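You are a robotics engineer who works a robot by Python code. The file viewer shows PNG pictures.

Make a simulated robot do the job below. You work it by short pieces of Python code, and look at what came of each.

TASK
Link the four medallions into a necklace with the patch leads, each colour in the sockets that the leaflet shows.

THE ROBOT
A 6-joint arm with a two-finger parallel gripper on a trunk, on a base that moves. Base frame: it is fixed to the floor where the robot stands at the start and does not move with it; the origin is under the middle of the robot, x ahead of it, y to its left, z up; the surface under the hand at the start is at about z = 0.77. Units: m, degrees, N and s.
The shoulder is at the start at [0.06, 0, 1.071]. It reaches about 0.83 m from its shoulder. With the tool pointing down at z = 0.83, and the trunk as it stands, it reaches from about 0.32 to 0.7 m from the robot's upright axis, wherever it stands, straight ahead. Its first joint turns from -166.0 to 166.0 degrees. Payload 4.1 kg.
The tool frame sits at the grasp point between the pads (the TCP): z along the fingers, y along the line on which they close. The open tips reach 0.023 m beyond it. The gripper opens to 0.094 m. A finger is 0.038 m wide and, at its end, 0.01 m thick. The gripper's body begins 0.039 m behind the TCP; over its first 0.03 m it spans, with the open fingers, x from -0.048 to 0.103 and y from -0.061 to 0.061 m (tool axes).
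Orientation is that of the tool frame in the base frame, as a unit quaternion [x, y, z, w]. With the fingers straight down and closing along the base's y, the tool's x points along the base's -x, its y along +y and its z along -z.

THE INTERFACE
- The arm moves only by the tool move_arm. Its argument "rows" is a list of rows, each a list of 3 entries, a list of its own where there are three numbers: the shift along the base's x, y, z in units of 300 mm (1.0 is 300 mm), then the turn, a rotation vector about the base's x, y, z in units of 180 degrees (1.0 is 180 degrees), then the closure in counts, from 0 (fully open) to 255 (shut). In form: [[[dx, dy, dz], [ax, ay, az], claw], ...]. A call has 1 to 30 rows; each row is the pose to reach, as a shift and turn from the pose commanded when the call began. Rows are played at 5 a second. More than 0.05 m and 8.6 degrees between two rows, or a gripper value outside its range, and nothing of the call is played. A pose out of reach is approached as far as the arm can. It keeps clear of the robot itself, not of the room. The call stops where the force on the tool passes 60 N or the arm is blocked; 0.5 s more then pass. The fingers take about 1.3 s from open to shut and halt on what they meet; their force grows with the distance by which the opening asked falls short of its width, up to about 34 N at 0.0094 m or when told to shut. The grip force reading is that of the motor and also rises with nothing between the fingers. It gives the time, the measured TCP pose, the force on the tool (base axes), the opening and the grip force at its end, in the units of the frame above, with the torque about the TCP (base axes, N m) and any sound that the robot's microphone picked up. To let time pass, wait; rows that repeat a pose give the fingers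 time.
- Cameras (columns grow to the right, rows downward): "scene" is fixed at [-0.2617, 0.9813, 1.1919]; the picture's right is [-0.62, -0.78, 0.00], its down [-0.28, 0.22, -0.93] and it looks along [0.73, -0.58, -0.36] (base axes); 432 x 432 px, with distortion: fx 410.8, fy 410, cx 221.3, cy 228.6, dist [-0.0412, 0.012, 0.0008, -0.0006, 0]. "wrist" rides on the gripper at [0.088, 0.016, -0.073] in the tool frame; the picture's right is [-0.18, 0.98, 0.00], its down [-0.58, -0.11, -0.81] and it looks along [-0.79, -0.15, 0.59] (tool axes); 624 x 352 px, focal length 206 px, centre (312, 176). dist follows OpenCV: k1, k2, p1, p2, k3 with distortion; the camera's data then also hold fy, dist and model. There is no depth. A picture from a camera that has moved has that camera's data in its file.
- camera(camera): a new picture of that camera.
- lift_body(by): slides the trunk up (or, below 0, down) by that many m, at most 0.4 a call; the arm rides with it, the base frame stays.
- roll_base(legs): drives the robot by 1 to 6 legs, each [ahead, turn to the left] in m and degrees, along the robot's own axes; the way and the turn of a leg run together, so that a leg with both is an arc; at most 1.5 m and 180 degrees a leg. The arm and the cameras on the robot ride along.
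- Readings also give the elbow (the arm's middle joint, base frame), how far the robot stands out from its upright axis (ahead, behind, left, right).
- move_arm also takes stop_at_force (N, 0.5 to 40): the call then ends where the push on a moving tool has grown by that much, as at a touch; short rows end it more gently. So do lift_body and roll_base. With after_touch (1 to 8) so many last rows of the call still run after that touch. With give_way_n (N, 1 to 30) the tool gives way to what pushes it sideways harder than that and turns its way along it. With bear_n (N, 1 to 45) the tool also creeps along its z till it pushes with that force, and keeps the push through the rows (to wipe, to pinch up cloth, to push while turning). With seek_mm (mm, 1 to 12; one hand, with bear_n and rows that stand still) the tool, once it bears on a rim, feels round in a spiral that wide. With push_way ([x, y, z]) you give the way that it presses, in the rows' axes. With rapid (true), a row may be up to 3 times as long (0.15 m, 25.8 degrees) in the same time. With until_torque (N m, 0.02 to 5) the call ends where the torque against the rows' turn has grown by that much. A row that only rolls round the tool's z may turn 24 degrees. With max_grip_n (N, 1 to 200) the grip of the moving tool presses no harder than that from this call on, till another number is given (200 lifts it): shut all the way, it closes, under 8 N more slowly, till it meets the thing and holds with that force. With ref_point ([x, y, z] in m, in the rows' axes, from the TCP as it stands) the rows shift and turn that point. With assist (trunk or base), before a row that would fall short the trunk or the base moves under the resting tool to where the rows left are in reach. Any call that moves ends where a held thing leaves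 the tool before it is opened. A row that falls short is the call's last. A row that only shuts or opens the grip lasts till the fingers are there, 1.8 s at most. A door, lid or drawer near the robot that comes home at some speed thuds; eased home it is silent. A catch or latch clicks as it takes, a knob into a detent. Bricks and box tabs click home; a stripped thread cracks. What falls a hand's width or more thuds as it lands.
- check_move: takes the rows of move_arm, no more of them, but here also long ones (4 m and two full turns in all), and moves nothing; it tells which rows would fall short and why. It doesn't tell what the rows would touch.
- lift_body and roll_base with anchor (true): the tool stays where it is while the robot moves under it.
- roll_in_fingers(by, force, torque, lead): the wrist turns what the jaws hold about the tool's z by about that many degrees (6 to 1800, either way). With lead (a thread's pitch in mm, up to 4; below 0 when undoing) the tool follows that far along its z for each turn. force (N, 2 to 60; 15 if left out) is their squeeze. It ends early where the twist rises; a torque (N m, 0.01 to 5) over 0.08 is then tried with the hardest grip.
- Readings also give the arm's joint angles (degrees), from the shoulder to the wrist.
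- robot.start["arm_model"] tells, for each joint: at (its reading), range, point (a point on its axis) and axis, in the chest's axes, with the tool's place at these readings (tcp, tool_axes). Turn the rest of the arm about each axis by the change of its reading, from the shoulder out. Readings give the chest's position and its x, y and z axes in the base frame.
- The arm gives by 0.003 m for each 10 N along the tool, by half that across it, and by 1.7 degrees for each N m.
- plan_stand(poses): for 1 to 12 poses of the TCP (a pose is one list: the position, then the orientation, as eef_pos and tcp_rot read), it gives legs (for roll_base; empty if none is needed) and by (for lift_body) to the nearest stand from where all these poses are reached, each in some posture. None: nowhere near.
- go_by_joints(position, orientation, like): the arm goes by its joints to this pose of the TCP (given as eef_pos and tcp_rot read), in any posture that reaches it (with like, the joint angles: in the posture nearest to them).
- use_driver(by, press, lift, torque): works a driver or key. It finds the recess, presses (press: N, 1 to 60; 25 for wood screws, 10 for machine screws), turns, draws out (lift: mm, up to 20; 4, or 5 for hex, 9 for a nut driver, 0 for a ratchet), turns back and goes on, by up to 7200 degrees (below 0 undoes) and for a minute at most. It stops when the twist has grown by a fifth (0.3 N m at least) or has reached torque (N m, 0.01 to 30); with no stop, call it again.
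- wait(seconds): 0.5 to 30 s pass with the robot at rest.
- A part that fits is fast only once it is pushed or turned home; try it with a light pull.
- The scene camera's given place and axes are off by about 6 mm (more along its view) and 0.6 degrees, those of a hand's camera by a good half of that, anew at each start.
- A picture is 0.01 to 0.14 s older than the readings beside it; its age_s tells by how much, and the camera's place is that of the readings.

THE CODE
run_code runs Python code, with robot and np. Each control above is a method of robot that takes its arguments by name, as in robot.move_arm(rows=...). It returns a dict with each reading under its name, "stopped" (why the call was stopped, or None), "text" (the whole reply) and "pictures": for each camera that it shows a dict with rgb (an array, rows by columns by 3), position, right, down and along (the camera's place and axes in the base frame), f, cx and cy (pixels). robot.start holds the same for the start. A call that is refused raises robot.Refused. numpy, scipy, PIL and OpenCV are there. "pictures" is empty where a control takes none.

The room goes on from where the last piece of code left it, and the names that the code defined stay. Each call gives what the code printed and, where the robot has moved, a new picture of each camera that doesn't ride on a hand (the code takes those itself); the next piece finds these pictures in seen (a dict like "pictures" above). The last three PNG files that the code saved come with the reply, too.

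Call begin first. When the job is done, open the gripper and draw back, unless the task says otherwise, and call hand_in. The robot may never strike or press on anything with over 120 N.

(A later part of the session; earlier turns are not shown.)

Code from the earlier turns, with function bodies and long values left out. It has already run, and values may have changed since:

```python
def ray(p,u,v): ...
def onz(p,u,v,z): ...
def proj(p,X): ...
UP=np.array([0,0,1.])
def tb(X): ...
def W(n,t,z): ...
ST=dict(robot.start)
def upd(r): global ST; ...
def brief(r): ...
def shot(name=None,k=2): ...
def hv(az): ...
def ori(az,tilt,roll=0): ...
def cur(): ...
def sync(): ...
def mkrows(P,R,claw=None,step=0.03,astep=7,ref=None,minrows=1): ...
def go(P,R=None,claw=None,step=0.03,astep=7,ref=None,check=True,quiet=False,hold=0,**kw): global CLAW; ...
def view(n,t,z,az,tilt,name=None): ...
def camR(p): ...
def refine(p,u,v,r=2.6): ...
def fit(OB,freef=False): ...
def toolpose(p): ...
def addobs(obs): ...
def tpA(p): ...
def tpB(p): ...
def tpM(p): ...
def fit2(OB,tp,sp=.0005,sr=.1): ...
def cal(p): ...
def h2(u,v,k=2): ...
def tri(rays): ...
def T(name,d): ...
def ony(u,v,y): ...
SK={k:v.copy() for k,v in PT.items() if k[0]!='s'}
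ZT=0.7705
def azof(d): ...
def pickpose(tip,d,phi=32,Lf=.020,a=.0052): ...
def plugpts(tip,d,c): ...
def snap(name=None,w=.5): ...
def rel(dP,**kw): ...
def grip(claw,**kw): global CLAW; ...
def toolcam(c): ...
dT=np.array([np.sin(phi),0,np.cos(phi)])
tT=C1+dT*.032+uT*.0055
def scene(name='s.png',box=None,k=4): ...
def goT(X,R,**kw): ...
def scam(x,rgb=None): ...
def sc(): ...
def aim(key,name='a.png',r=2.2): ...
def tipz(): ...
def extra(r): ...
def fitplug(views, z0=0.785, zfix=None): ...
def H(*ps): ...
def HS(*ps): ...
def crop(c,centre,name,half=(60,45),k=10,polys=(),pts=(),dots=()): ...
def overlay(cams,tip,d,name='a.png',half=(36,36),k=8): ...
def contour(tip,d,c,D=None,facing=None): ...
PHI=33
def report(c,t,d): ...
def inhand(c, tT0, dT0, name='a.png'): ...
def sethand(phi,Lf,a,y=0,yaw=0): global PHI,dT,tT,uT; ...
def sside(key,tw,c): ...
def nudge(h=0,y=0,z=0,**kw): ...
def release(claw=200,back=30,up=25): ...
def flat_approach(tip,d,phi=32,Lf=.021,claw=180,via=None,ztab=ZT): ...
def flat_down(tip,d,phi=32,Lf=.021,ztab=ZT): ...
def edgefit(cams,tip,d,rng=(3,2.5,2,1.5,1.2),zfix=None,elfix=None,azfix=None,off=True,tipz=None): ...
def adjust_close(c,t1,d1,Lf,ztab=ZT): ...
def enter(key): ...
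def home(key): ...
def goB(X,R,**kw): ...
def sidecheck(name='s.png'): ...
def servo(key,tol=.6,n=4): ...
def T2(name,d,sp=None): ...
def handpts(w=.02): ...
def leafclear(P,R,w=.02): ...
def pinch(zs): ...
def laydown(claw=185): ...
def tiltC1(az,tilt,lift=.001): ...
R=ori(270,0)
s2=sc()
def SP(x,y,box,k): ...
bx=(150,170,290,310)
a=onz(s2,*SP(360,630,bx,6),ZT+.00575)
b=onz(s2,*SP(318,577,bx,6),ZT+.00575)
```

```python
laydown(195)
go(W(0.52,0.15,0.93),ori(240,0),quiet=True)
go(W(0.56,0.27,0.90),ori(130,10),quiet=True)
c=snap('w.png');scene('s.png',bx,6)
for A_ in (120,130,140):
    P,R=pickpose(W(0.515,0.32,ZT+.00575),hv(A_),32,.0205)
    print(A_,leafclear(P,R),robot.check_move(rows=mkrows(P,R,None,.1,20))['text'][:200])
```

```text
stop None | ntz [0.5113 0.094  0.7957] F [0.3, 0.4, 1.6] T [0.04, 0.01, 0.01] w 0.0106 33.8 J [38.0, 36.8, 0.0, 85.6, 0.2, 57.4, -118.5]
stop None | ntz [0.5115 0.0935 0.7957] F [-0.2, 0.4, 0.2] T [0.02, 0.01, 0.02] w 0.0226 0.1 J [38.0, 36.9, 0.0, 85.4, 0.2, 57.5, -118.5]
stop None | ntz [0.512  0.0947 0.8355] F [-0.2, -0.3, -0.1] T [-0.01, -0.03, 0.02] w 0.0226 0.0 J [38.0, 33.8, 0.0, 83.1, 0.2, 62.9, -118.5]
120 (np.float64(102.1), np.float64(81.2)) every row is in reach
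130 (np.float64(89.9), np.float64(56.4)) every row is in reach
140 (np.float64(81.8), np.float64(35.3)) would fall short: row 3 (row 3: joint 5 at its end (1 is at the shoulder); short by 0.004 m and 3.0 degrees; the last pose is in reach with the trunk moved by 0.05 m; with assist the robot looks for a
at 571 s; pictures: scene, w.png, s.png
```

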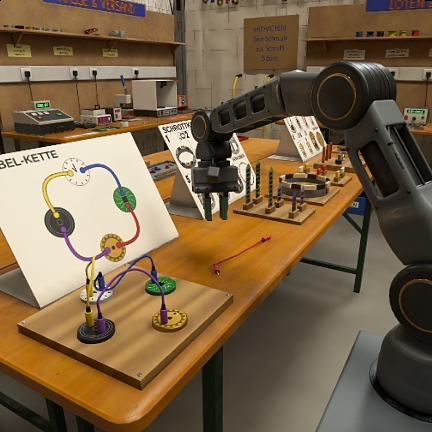

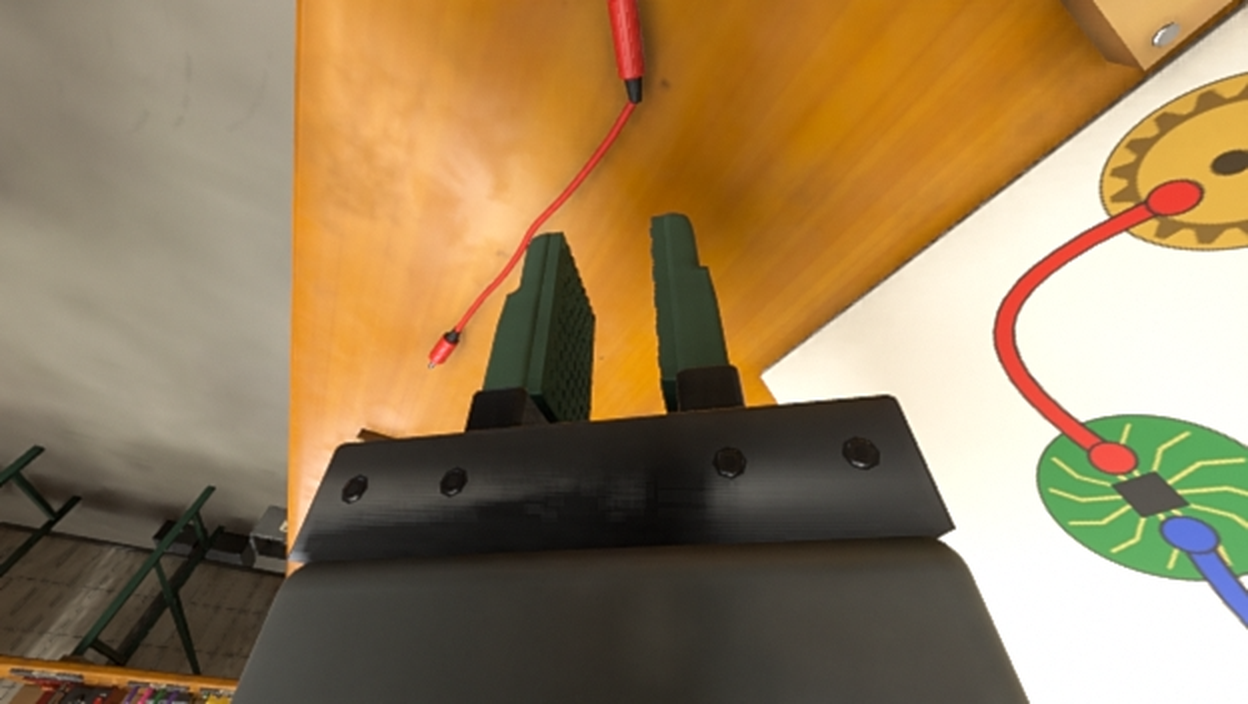

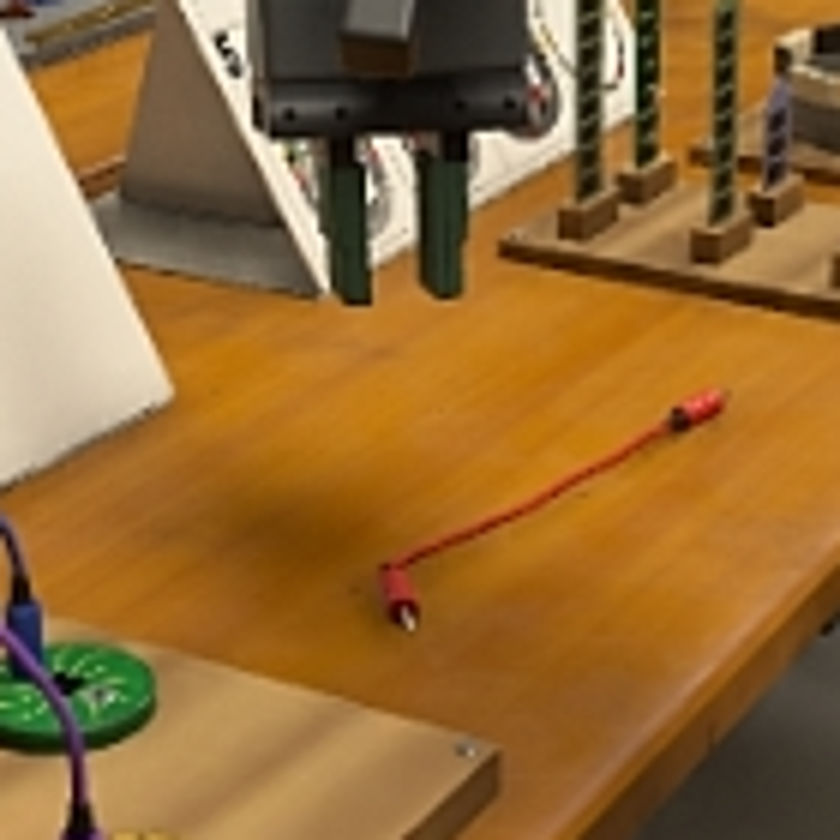

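```python
b=onz(c,*h2(635,101),ZT+.00575);m=onz(c,*h2(623,3),ZT+.00575);d=(m-b)/np.linalg.norm(m-b);tip=b+d*.05;print(tb(tip),azof(d))
go(tip-d*.03+UP*.07,ori(azof(d),20),quiet=True)
c=snap('w.png')
t1,d1=edgefit([c],tip,d,zfix=ZT+.00575,elfix=0,rng=(4,3,2.5,2,1.5,1.2))
overlay([c],t1,d1,'b.png',half=(45,45),k=8)
P,R=pickpose(t1,d1,32,.0205)
for dz in (.09,.025,0): print(dz,leafclear(P+UP*dz,R),robot.check_move(rows=mkrows(P+UP*dz,R,None,.1,20))['text'][:250])
```

```text
[0.51946429 0.33328536 0.77625   ] 128.86936738662342
tip [0.5185 0.3321 0.7762] az 130.8 el -0.0 mid [0.5362 0.3117 0.7763] boot [0.5512 0.2943 0.7763] rms 0.25 [0. 0.]
0.09 (np.float64(121.5), np.float64(87.0)) would fall short: row 2 (row 2: joint 5 at its end (1 is at the shoulder); short by 0.007 m and 6.0 degrees; the last pose is in reach with the trunk moved by 0.1 m; with assist the robot looks for a place from which the rows are in reach)
0.025 (np.float64(96.1), np.float64(61.7)) every row is in reach
0 (np.float64(86.4), np.float64(51.9)) every row is in reach
at 573 s; pictures: scene, w.png, b.png
```

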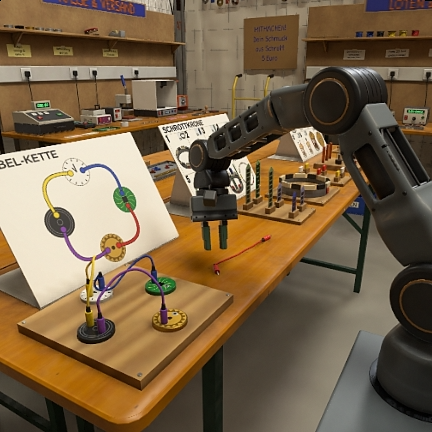

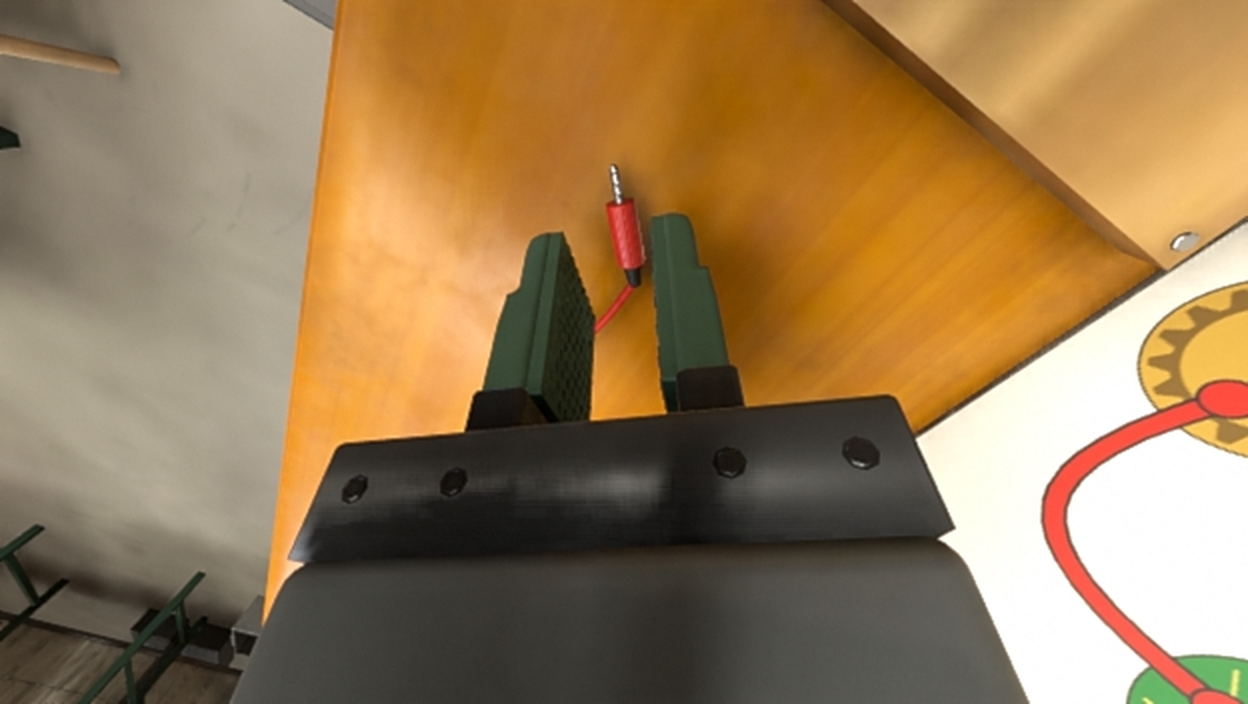

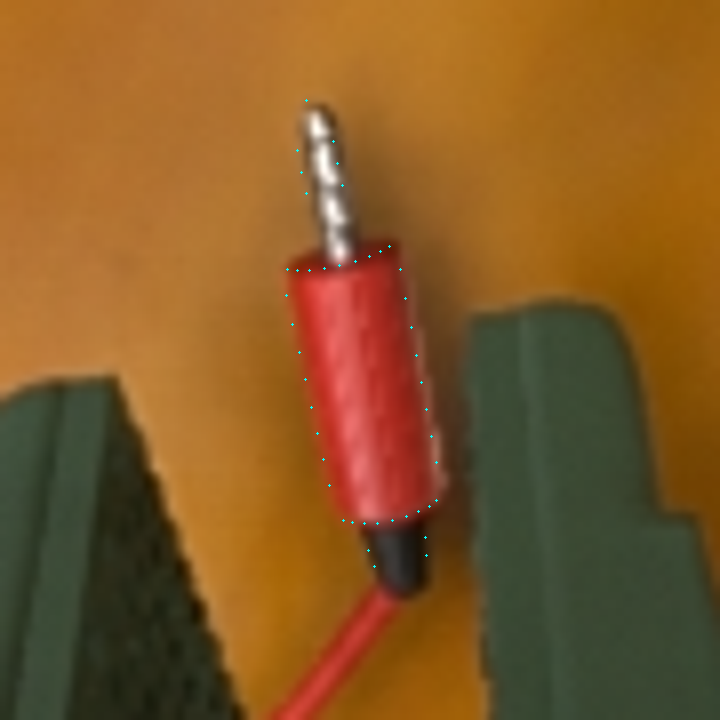

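```python
P,R=pickpose(t1,d1,33,.0205)
go(P+UP*.025,R,claw=185,step=.012,astep=5)
c=snap()
t1,d1=edgefit([c],t1,d1,zfix=ZT+.00575,elfix=0,rng=(4,3,2.5,2,1.5,1.2))
c,t1,d1,tt,dd=flat_down(t1,d1,33,.0205)
```

```text
stop None | ntz [0.5472 0.2992 0.8241] F [-0.2, 0.3, -1.1] T [0.0, 0.05, -0.01] w 0.0256 0.1 J [22.6, 54.3, 0.0, 63.4, 23.9, 114.2, 25.1]
tip [0.5182 0.3324 0.7763] az 129.9 el 0.0 mid [0.5355 0.3117 0.7763] boot [0.5503 0.294  0.7762] rms 0.14 [-0.  0.]
stop stopped in row 10: the force on the tool changed by as much as was asked; the commanded pose now lies on the row's line, as far along as the tool got | ntz [0.5485 0.2978 0.7991] F [-1.5, 0.3, 0.5] T [0.01, 0.02, 0.02] w 0.0256 0.0 J [22.9, 56.6, 0.0, 64.1, 23.8, 111.5, 24.8]
C1 z 0.7702 [0.16, 0.39, 0.79]
tip [0.5197 0.3315 0.776 ] az 129.9 el 0.0 mid [0.537  0.3108 0.776 ] boot [0.5518 0.2932 0.7759] rms 0.2 [-0. -0.]
tip in tool [ 5.4  0.1 50. ] phi 33.1 yaw 0.2 Lf 21.9 a 5.8 ygrip 0.0
at 579 s; pictures: scene, w1.png, a.png
```

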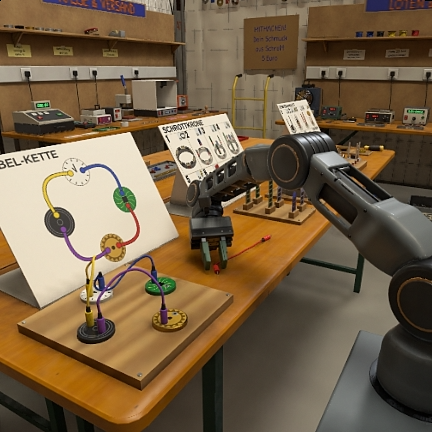

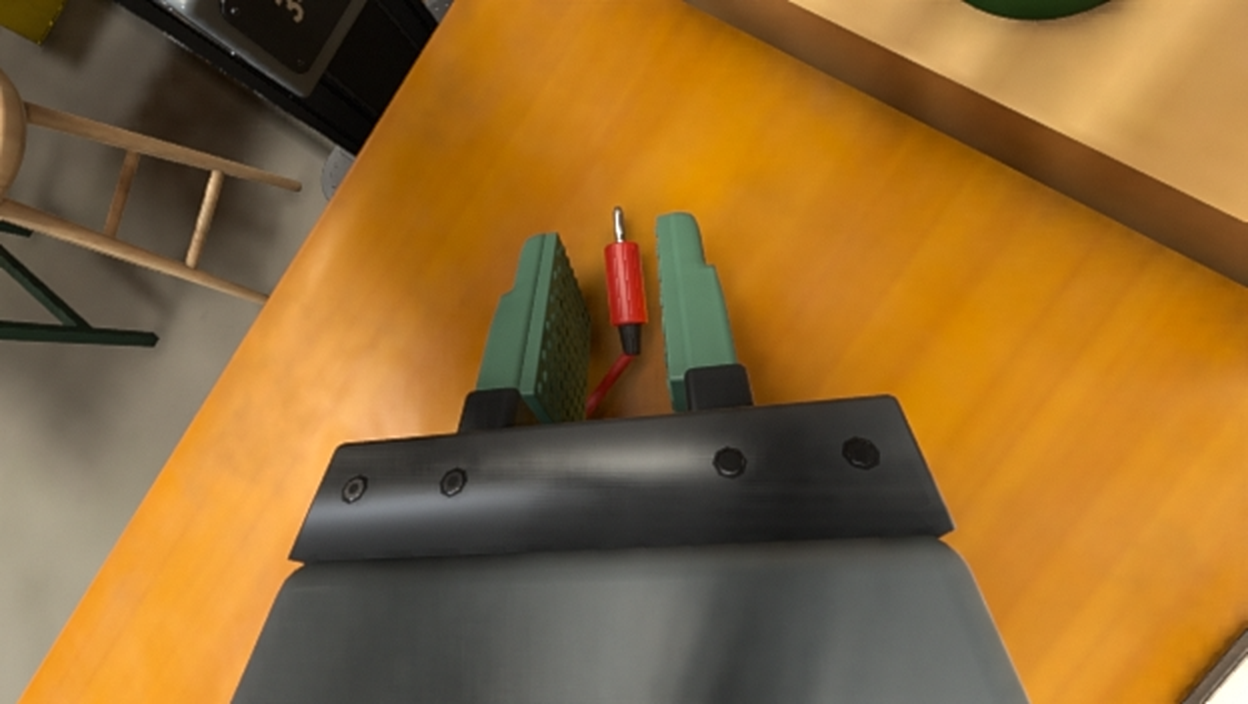

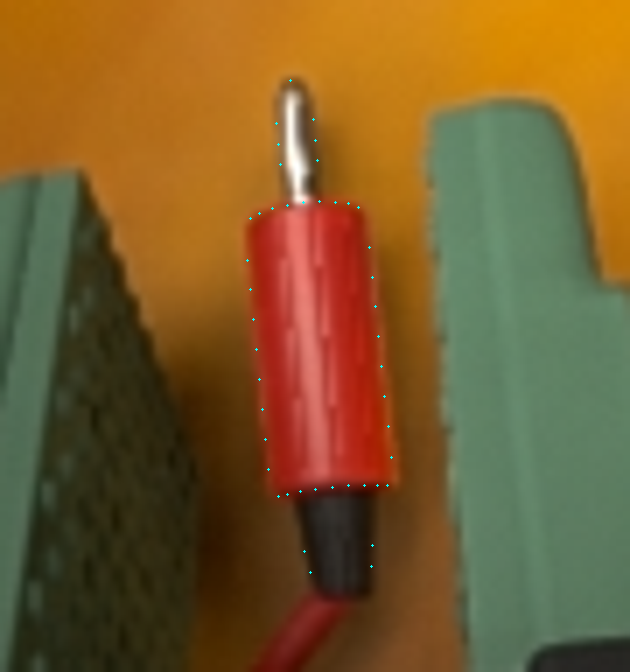

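```python
adjust_close(c,t1,d1,.0185)
rel(UP*.022,step=.005)
c=snap('w.png');inhand(c,tT,dT);print(PHI,tT)
for az in (150,160,170):
    Rr=ori(az,-PHI);print(az,robot.check_move(rows=mkrows(SK['GN']-UP*.014-Rr@tT,Rr,None,.1,20))['text'][:200])
```

```text
stop None | ntz [0.5455 0.2997 0.7985] F [0.3, 0.5, -0.1] T [0.0, 0.01, 0.01] w 0.0255 0.0 J [22.8, 55.9, 0.0, 65.3, 23.8, 110.9, 24.6]
C1 z 0.7697 [0.65, -0.16, 0.05]
tip [0.5191 0.332  0.776 ] az 130.1 el 0.0 mid [0.5365 0.3113 0.776 ] boot [0.5513 0.2937 0.776 ] rms 0.21 [-0. -0.]
tip in tool [ 4.1  0.6 47.1] phi 33.1 yaw 0.1 Lf 18.8 a 6.2 ygrip 0.5
stop None | ntz [0.5455 0.2997 0.7986] F [0.1, -0.4, 0.5] T [0.04, 0.02, 0.0] w 0.0105 34.5 J [22.8, 55.9, 0.0, 65.3, 23.8, 111.0, 24.6]
stop None | ntz [0.5453 0.2997 0.8202] F [0.5, 1.0, 0.0] T [0.02, -0.01, -0.01] w 0.0105 34.2 J [22.8, 53.8, 0.0, 65.2, 24.2, 112.9, 25.6]
33.080144670386666 [0.00413719 0.0003     0.04708574]
150 every row is in reach
160 every row is in reach
170 every row is in reach
at 584 s; pictures: scene, w.png, a.png
```

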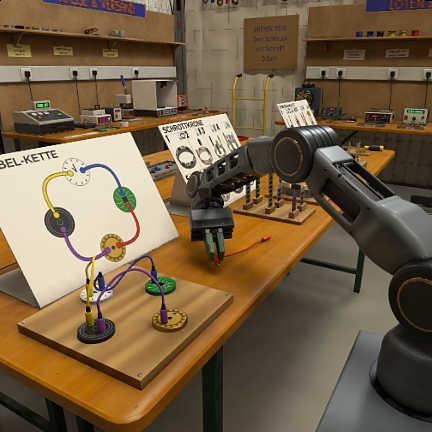

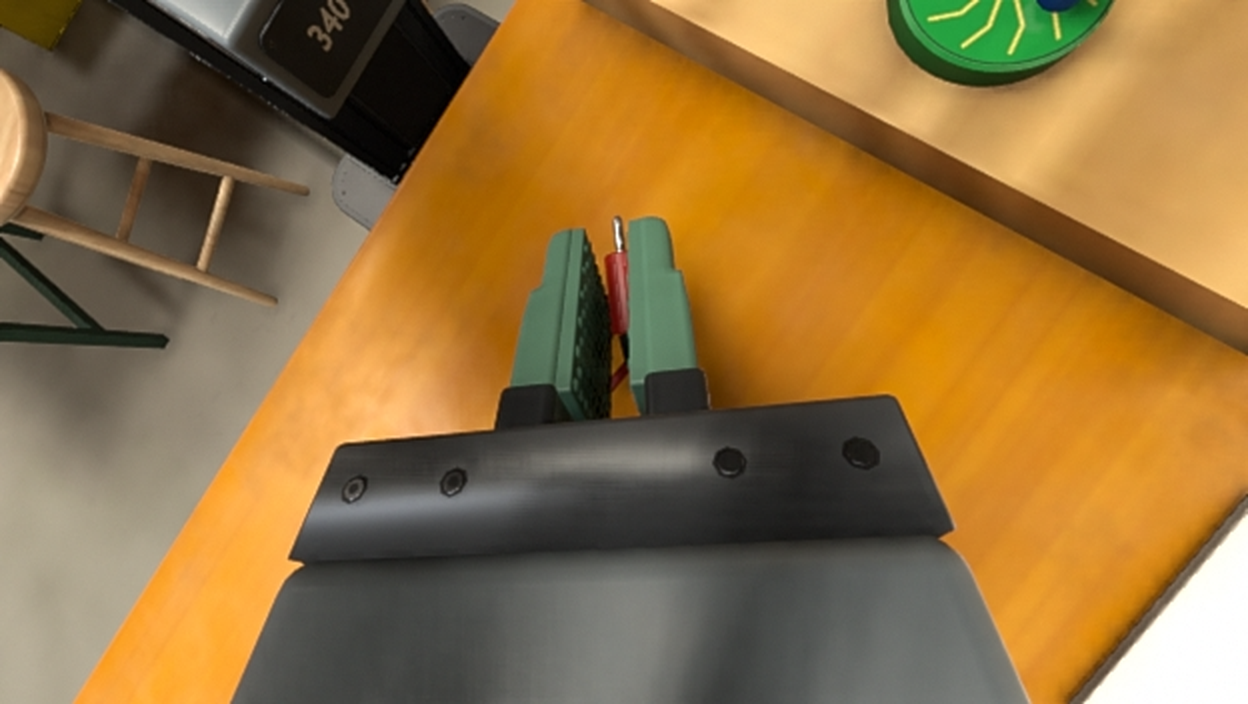

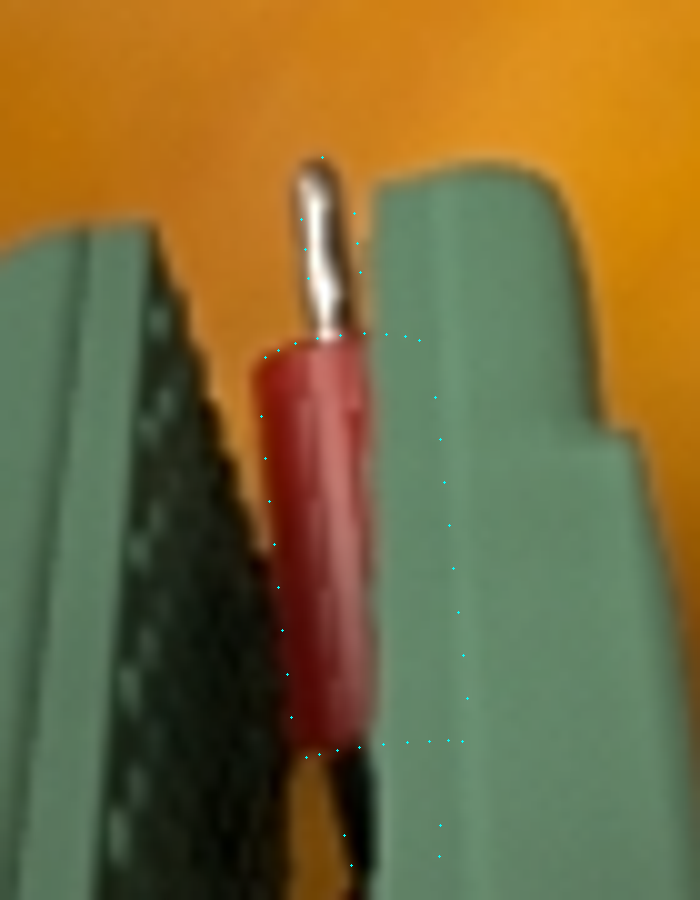

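```python
sethand(33.08,.0188,.0060,-.0001)
goT(W(0.525,0.335,0.825),ori(131,20),step=.012,astep=5,quiet=True)
goT(W(0.53,0.345,0.825),ori(131,-PHI),step=.012,astep=5)
Rins=ori(157,-PHI)
goT(W(0.545,0.385,0.815),Rins,step=.01,astep=4)
c=sidecheck('a.png');c=snap('w.png');scene('s.png',(120,200,280,340),6)
```

```text
stop None | ntz [0.5141 0.3635 0.8675] F [-0.9, 0.5, 0.4] T [0.04, -0.01, -0.02] w 0.0105 33.9 J [-3.6, 5.3, 0.0, 124.2, -45.2, 37.4, 85.7]
stop None | ntz [0.5227 0.3952 0.8572] F [0.1, 0.1, 0.2] T [-0.02, 0.01, 0.0] w 0.0105 34.2 J [-3.1, 3.9, 0.0, 128.0, -39.2, 22.2, 59.2]
at 592 s; pictures: scene, a.png, w.png, s.png
```

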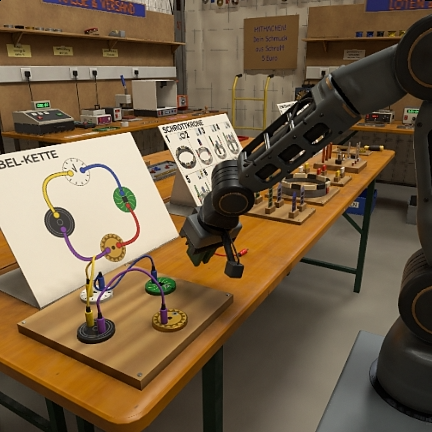

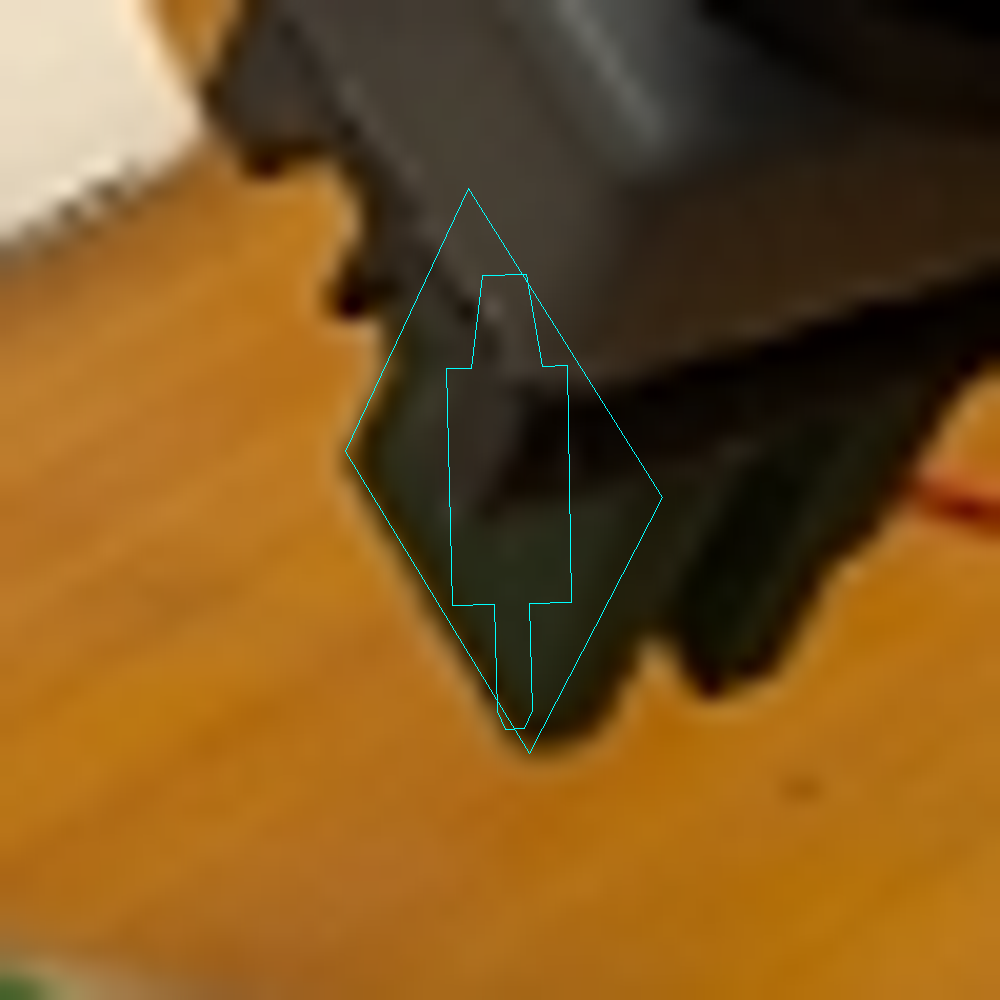

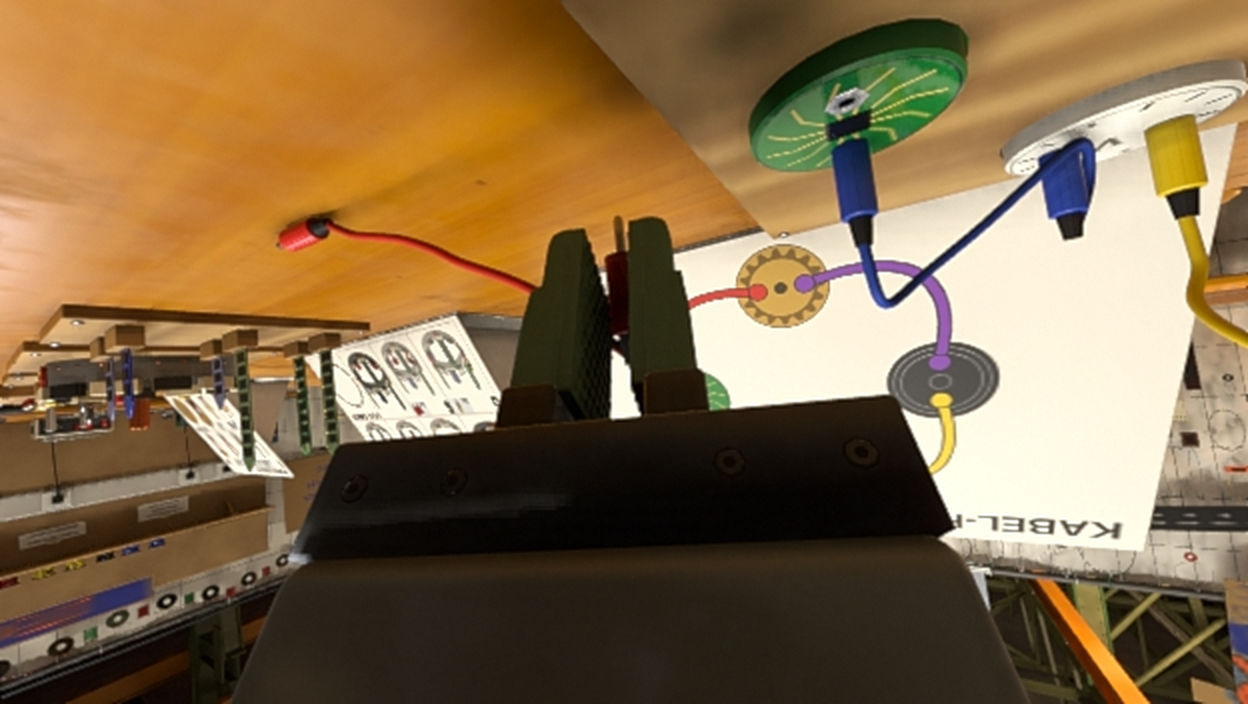

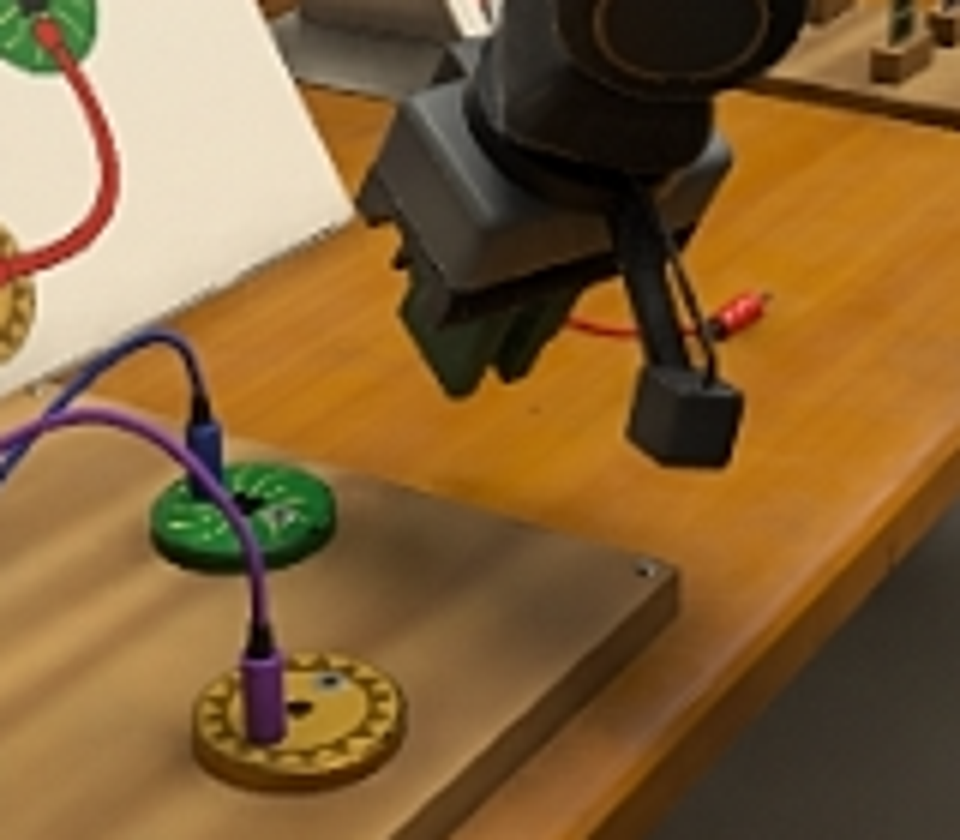

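```python
goT(SK['GN']+UP*.014,Rins,step=.008,quiet=True)
goT(SK['GN']+UP*.004,Rins,step=.003,hold=2)
servo('GN')
c=snap('w.png');scene('s.png',(120,200,280,340),6)
```

```text
stop None | ntz [0.5405 0.4632 0.8393] F [-0.1, -0.4, -0.9] T [-0.01, -0.02, 0.01] w 0.0105 34.0 J [-13.9, 10.0, 0.0, 123.7, -47.1, 26.2, 75.6]
hole px pred [309.5 103.7] seen [310.2 104.9] | seen-model: h -2.2 y 0.1 | tip-model: h 2.1 y -0.9 z 3.4 axis [ 0.001 -0.001 -1.   ]
  err h -2.1 y 1.2
hole px pred [308.5 103.4] seen [308.8 104.5] | seen-model: h -1.9 y -0.1 | tip-model: h 0.9 y -0.3 z 3.2 axis [ 0.001 -0.001 -1.   ]
  err h -0.9 y 0.5
hole px pred [307.3 103.6] seen [307.3 104.5] | seen-model: h -1.4 y -0.3 | tip-model: h 0.4 y 0.4 z 2.9 axis [ 0.    -0.001 -1.   ]
  err h -0.4 y -0.5
at 599 s; pictures: scene, a.png, w.png, s.png
```

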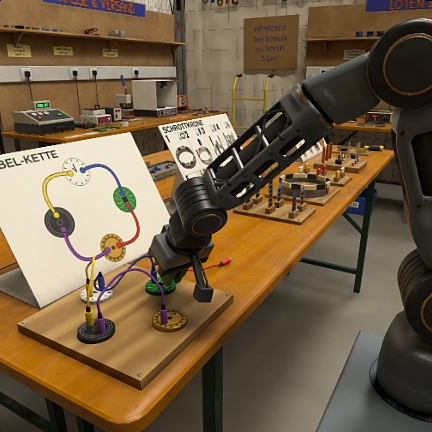

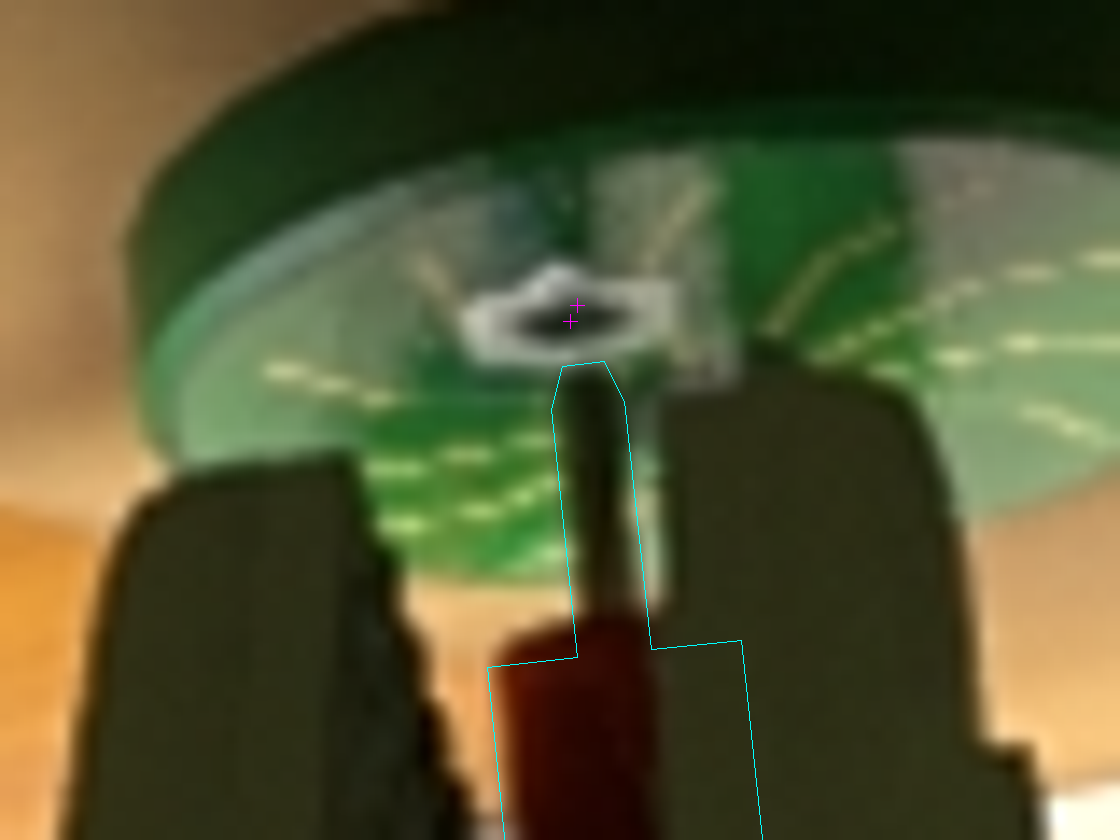

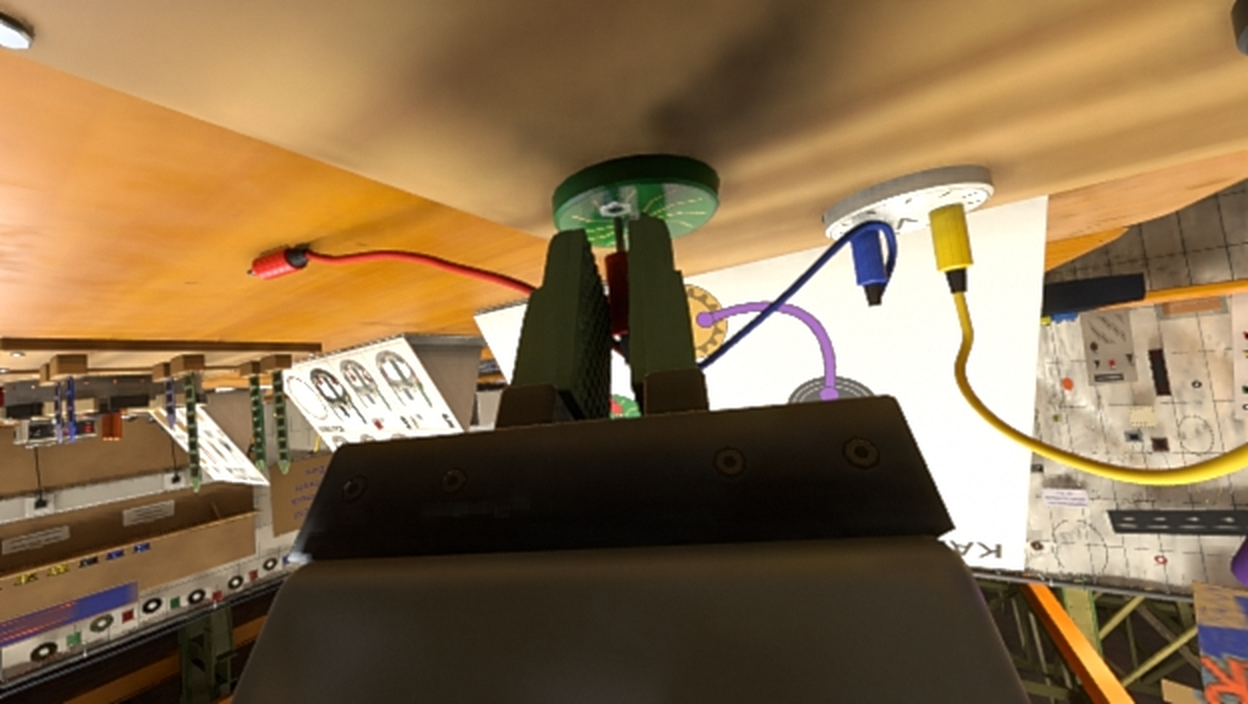

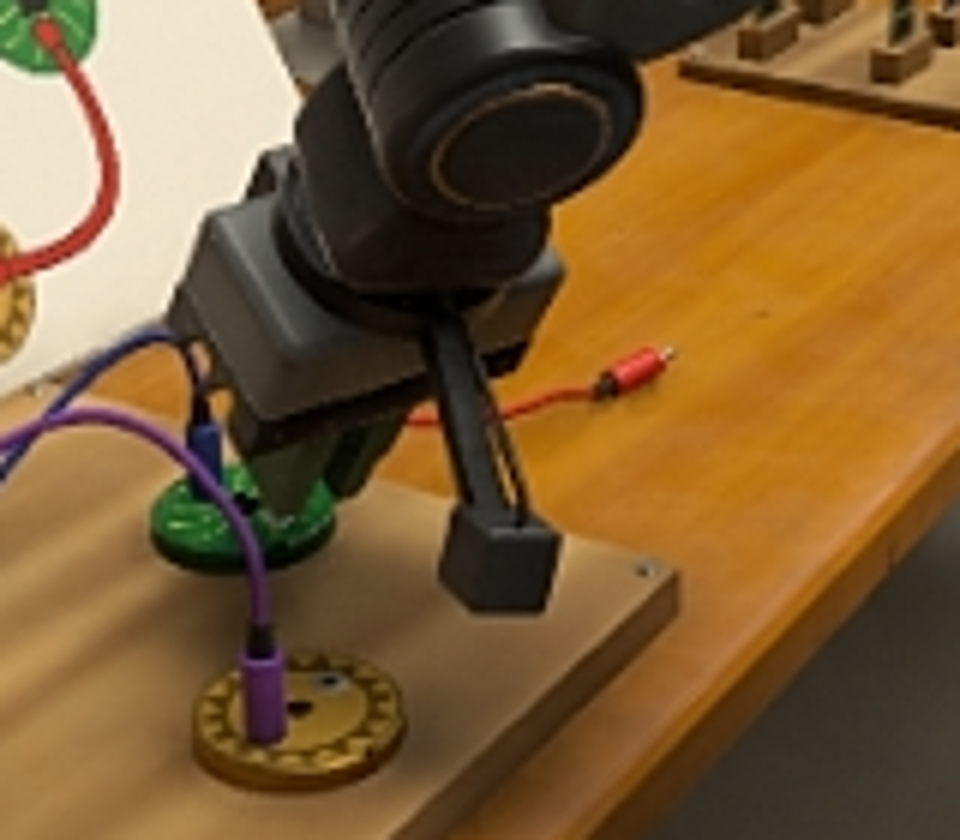

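```python
nudge(-.7,-.2,0,hold=2,quiet=True)
z=enter('GN');print(z)
```

```text
stop stopped in row 10: the force on the tool changed by as much as was asked; the commanded pose now lies on the row's line, as far along as the tool got | ntz [0.5422 0.4658 0.8336] F [-0.3, 0.7, -0.8] T [0.01, 0.0, -0.02] w 0.0105 33.7 J [-13.9, 11.4, 0.0, 123.3, -48.7, 25.5, 77.3]
   > stopped in row 10: the force on the tool changed by as much as was asked; the commanded pose now lies on the row's line, as far along as the tool got
tip z -0.0036358912927816345
hole px pred [307.6 113.6] seen [309.2 115.5] | seen-model: h -4.1 y 0.5 | tip-model: h 0.9 y 1.0 z -3.6 axis [-0.     0.002 -1.   ]
stop None | ntz [0.5423 0.4653 0.8336] F [-0.7, -0.3, 0.7] T [0.03, 0.0, -0.01] w 0.0105 33.9 J [-13.8, 11.4, 0.0, 123.3, -48.5, 25.4, 77.0]
-0.0036164882345047777
at 603 s; pictures: scene, a.png
```

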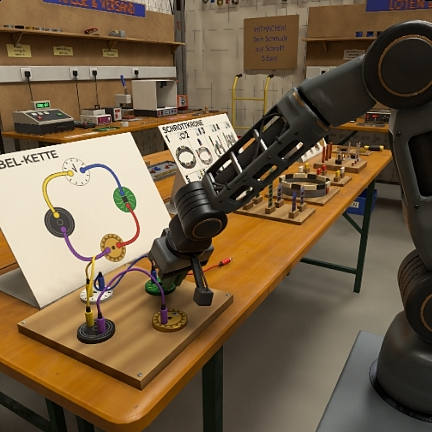

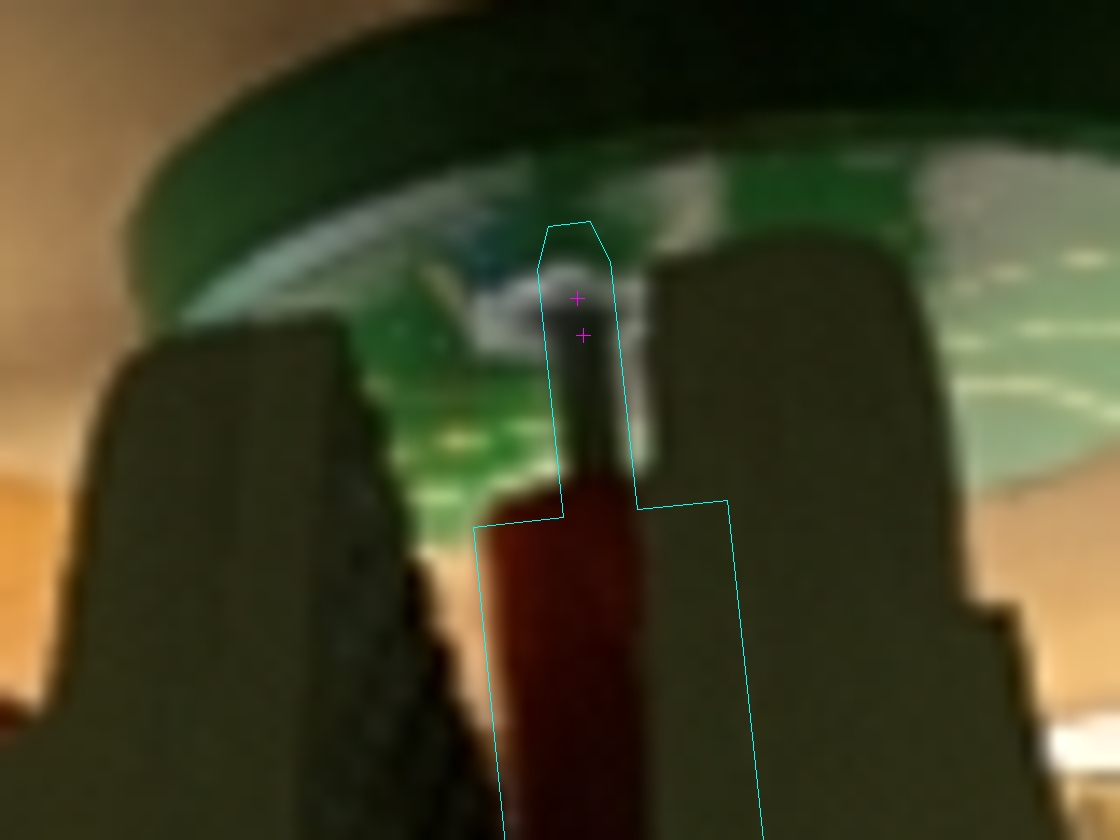

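```python
home('GN')
c=snap('w.png')
```

```text
stop None | ntz [0.544  0.4635 0.8232] F [-4.7, -1.5, 11.6] T [-0.02, -0.11, 0.0] w 0.0105 34.0 J [-13.9, 12.7, 0.0, 123.9, -52.9, 24.2, 81.8]
   > heard: snap
tip z -0.013793341147505522
hole px pred [310.5 127.5] seen [310.8 127.1] | seen-model: h 0.8 y 0.3 | tip-model: h -0.3 y -0.2 z -13.6 axis [ 0.009 -0.002 -1.   ]
stop None | ntz [0.544  0.4635 0.8232] F [-4.9, -1.0, 11.4] T [0.01, -0.13, -0.06] w 0.0105 33.9 J [-13.9, 12.7, 0.0, 123.9, -52.8, 24.2, 81.8]
   > mean force: [-3.68, -0.96, 11.64]
at 609 s; pictures: scene, b.png, s.png, w.png
```

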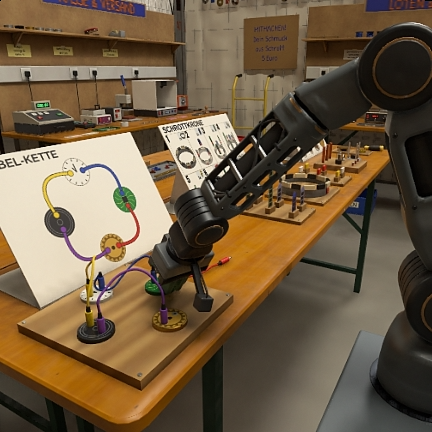

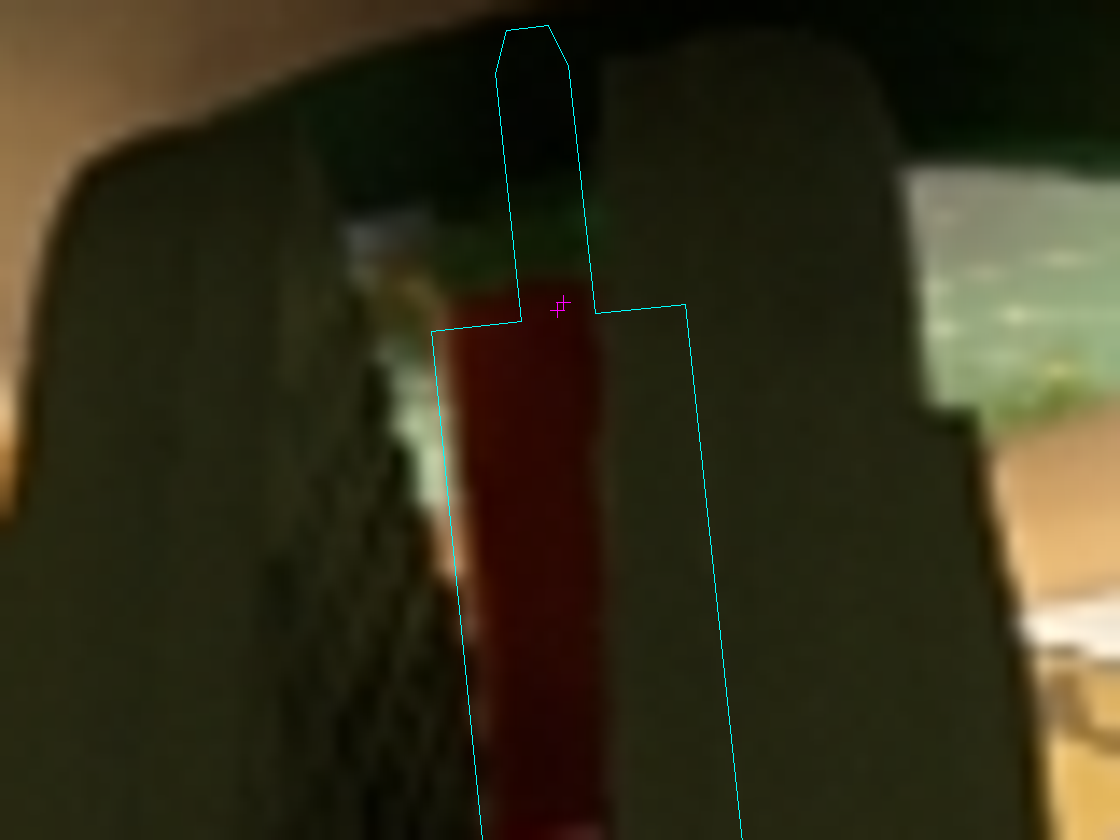

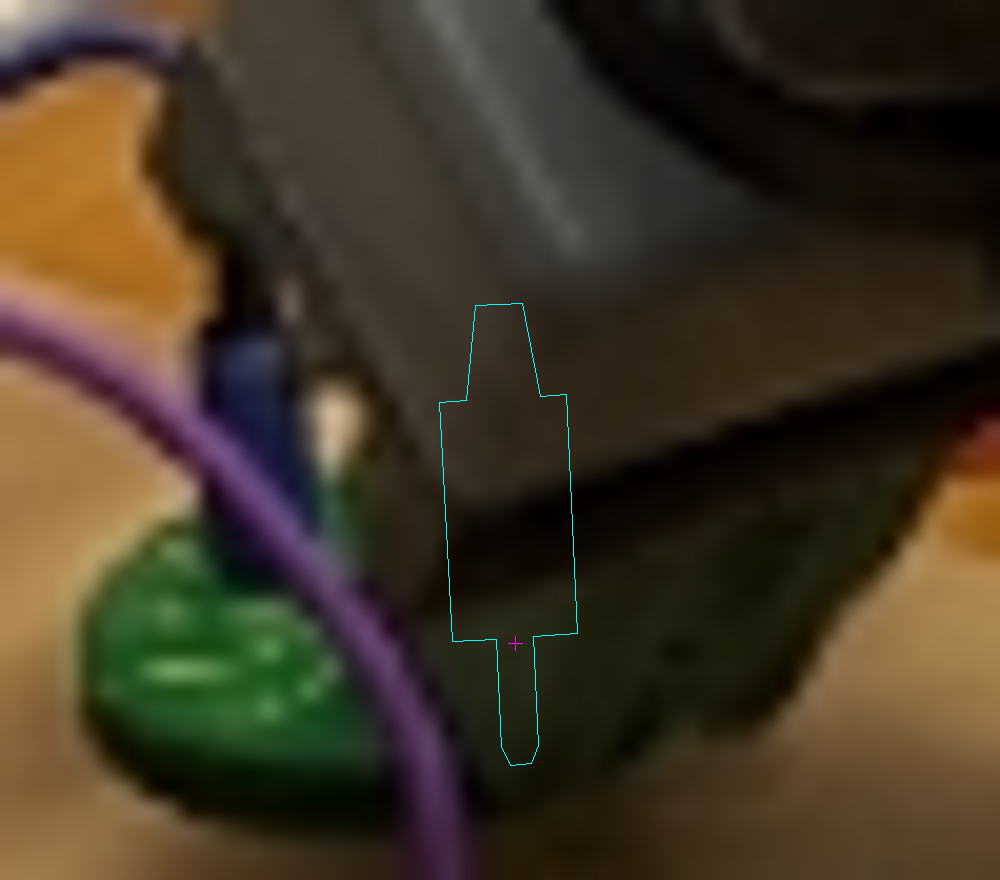

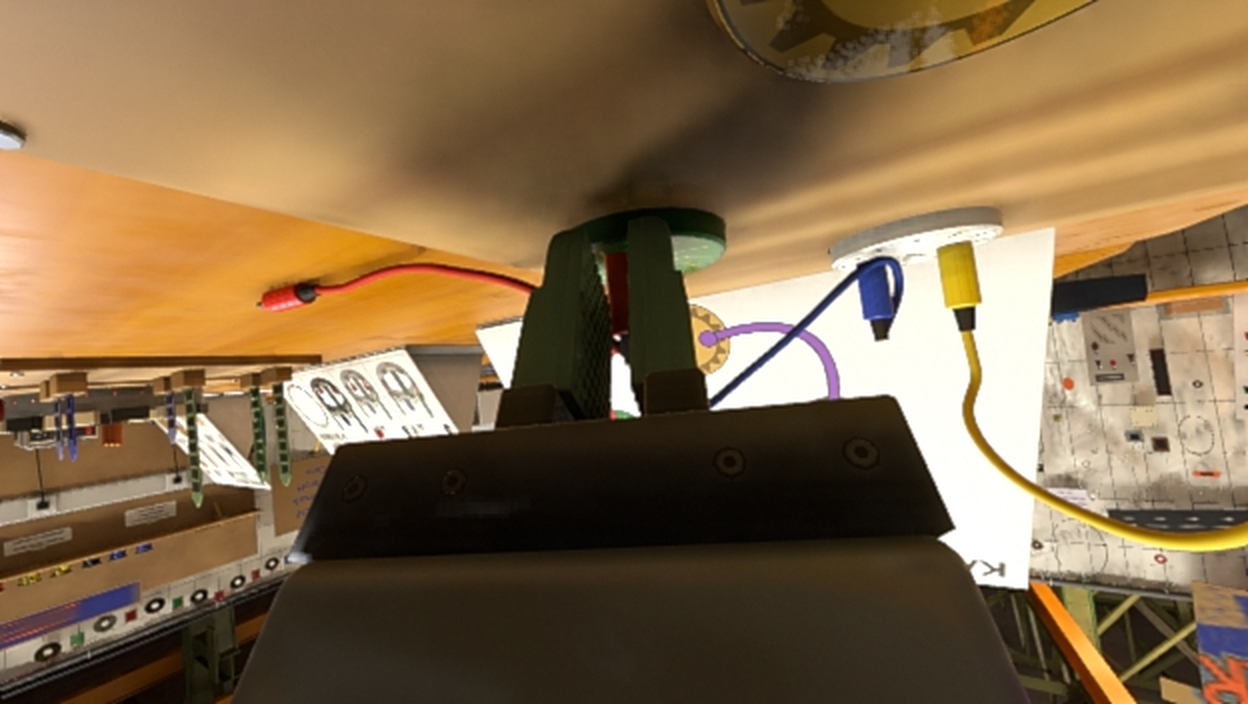

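```python
release(claw=205,back=14,up=38)
c=snap('w.png')
go(W(0.52,0.40,0.91),step=.015,quiet=True)
go(W(0.53,0.30,0.90),ori(200,0),astep=5,quiet=True)
go(W(0.53,0.29,0.86),ori(265,0),astep=6)
c=snap('w1.png');scene('s.png',(120,200,280,340),6)
```

```text
[-1.88, 0.45, 2.52] -0.01379377656602332
stop None | ntz [0.5438 0.4641 0.8226] F [-0.5, -0.3, 0.2] T [0.02, -0.02, -0.01] w 0.0186 0.2 J [-13.9, 12.7, 0.0, 123.9, -52.3, 24.2, 81.2]
stop None | ntz [0.5335 0.4667 0.8306] F [0.1, -0.3, 0.3] T [0.01, 0.02, -0.01] w 0.0186 0.1 J [-14.7, 10.3, 0.0, 125.4, -50.9, 25.2, 80.3]
stop None | ntz [0.5297 0.4691 0.8603] F [-0.9, 0.0, 0.0] T [-0.02, 0.01, 0.01] w 0.0186 0.2 J [-15.2, 6.5, 0.0, 124.1, -43.7, 29.0, 72.7]
stop None | ntz [0.5325 0.2871 0.8582] F [0.1, 0.5, -0.3] T [0.03, -0.03, 0.0] w 0.0186 0.1 J [16.4, 19.8, 0.0, 100.6, 0.2, 59.6, -101.8]
at 629 s; pictures: scene, w.png, w1.png, s.png
```

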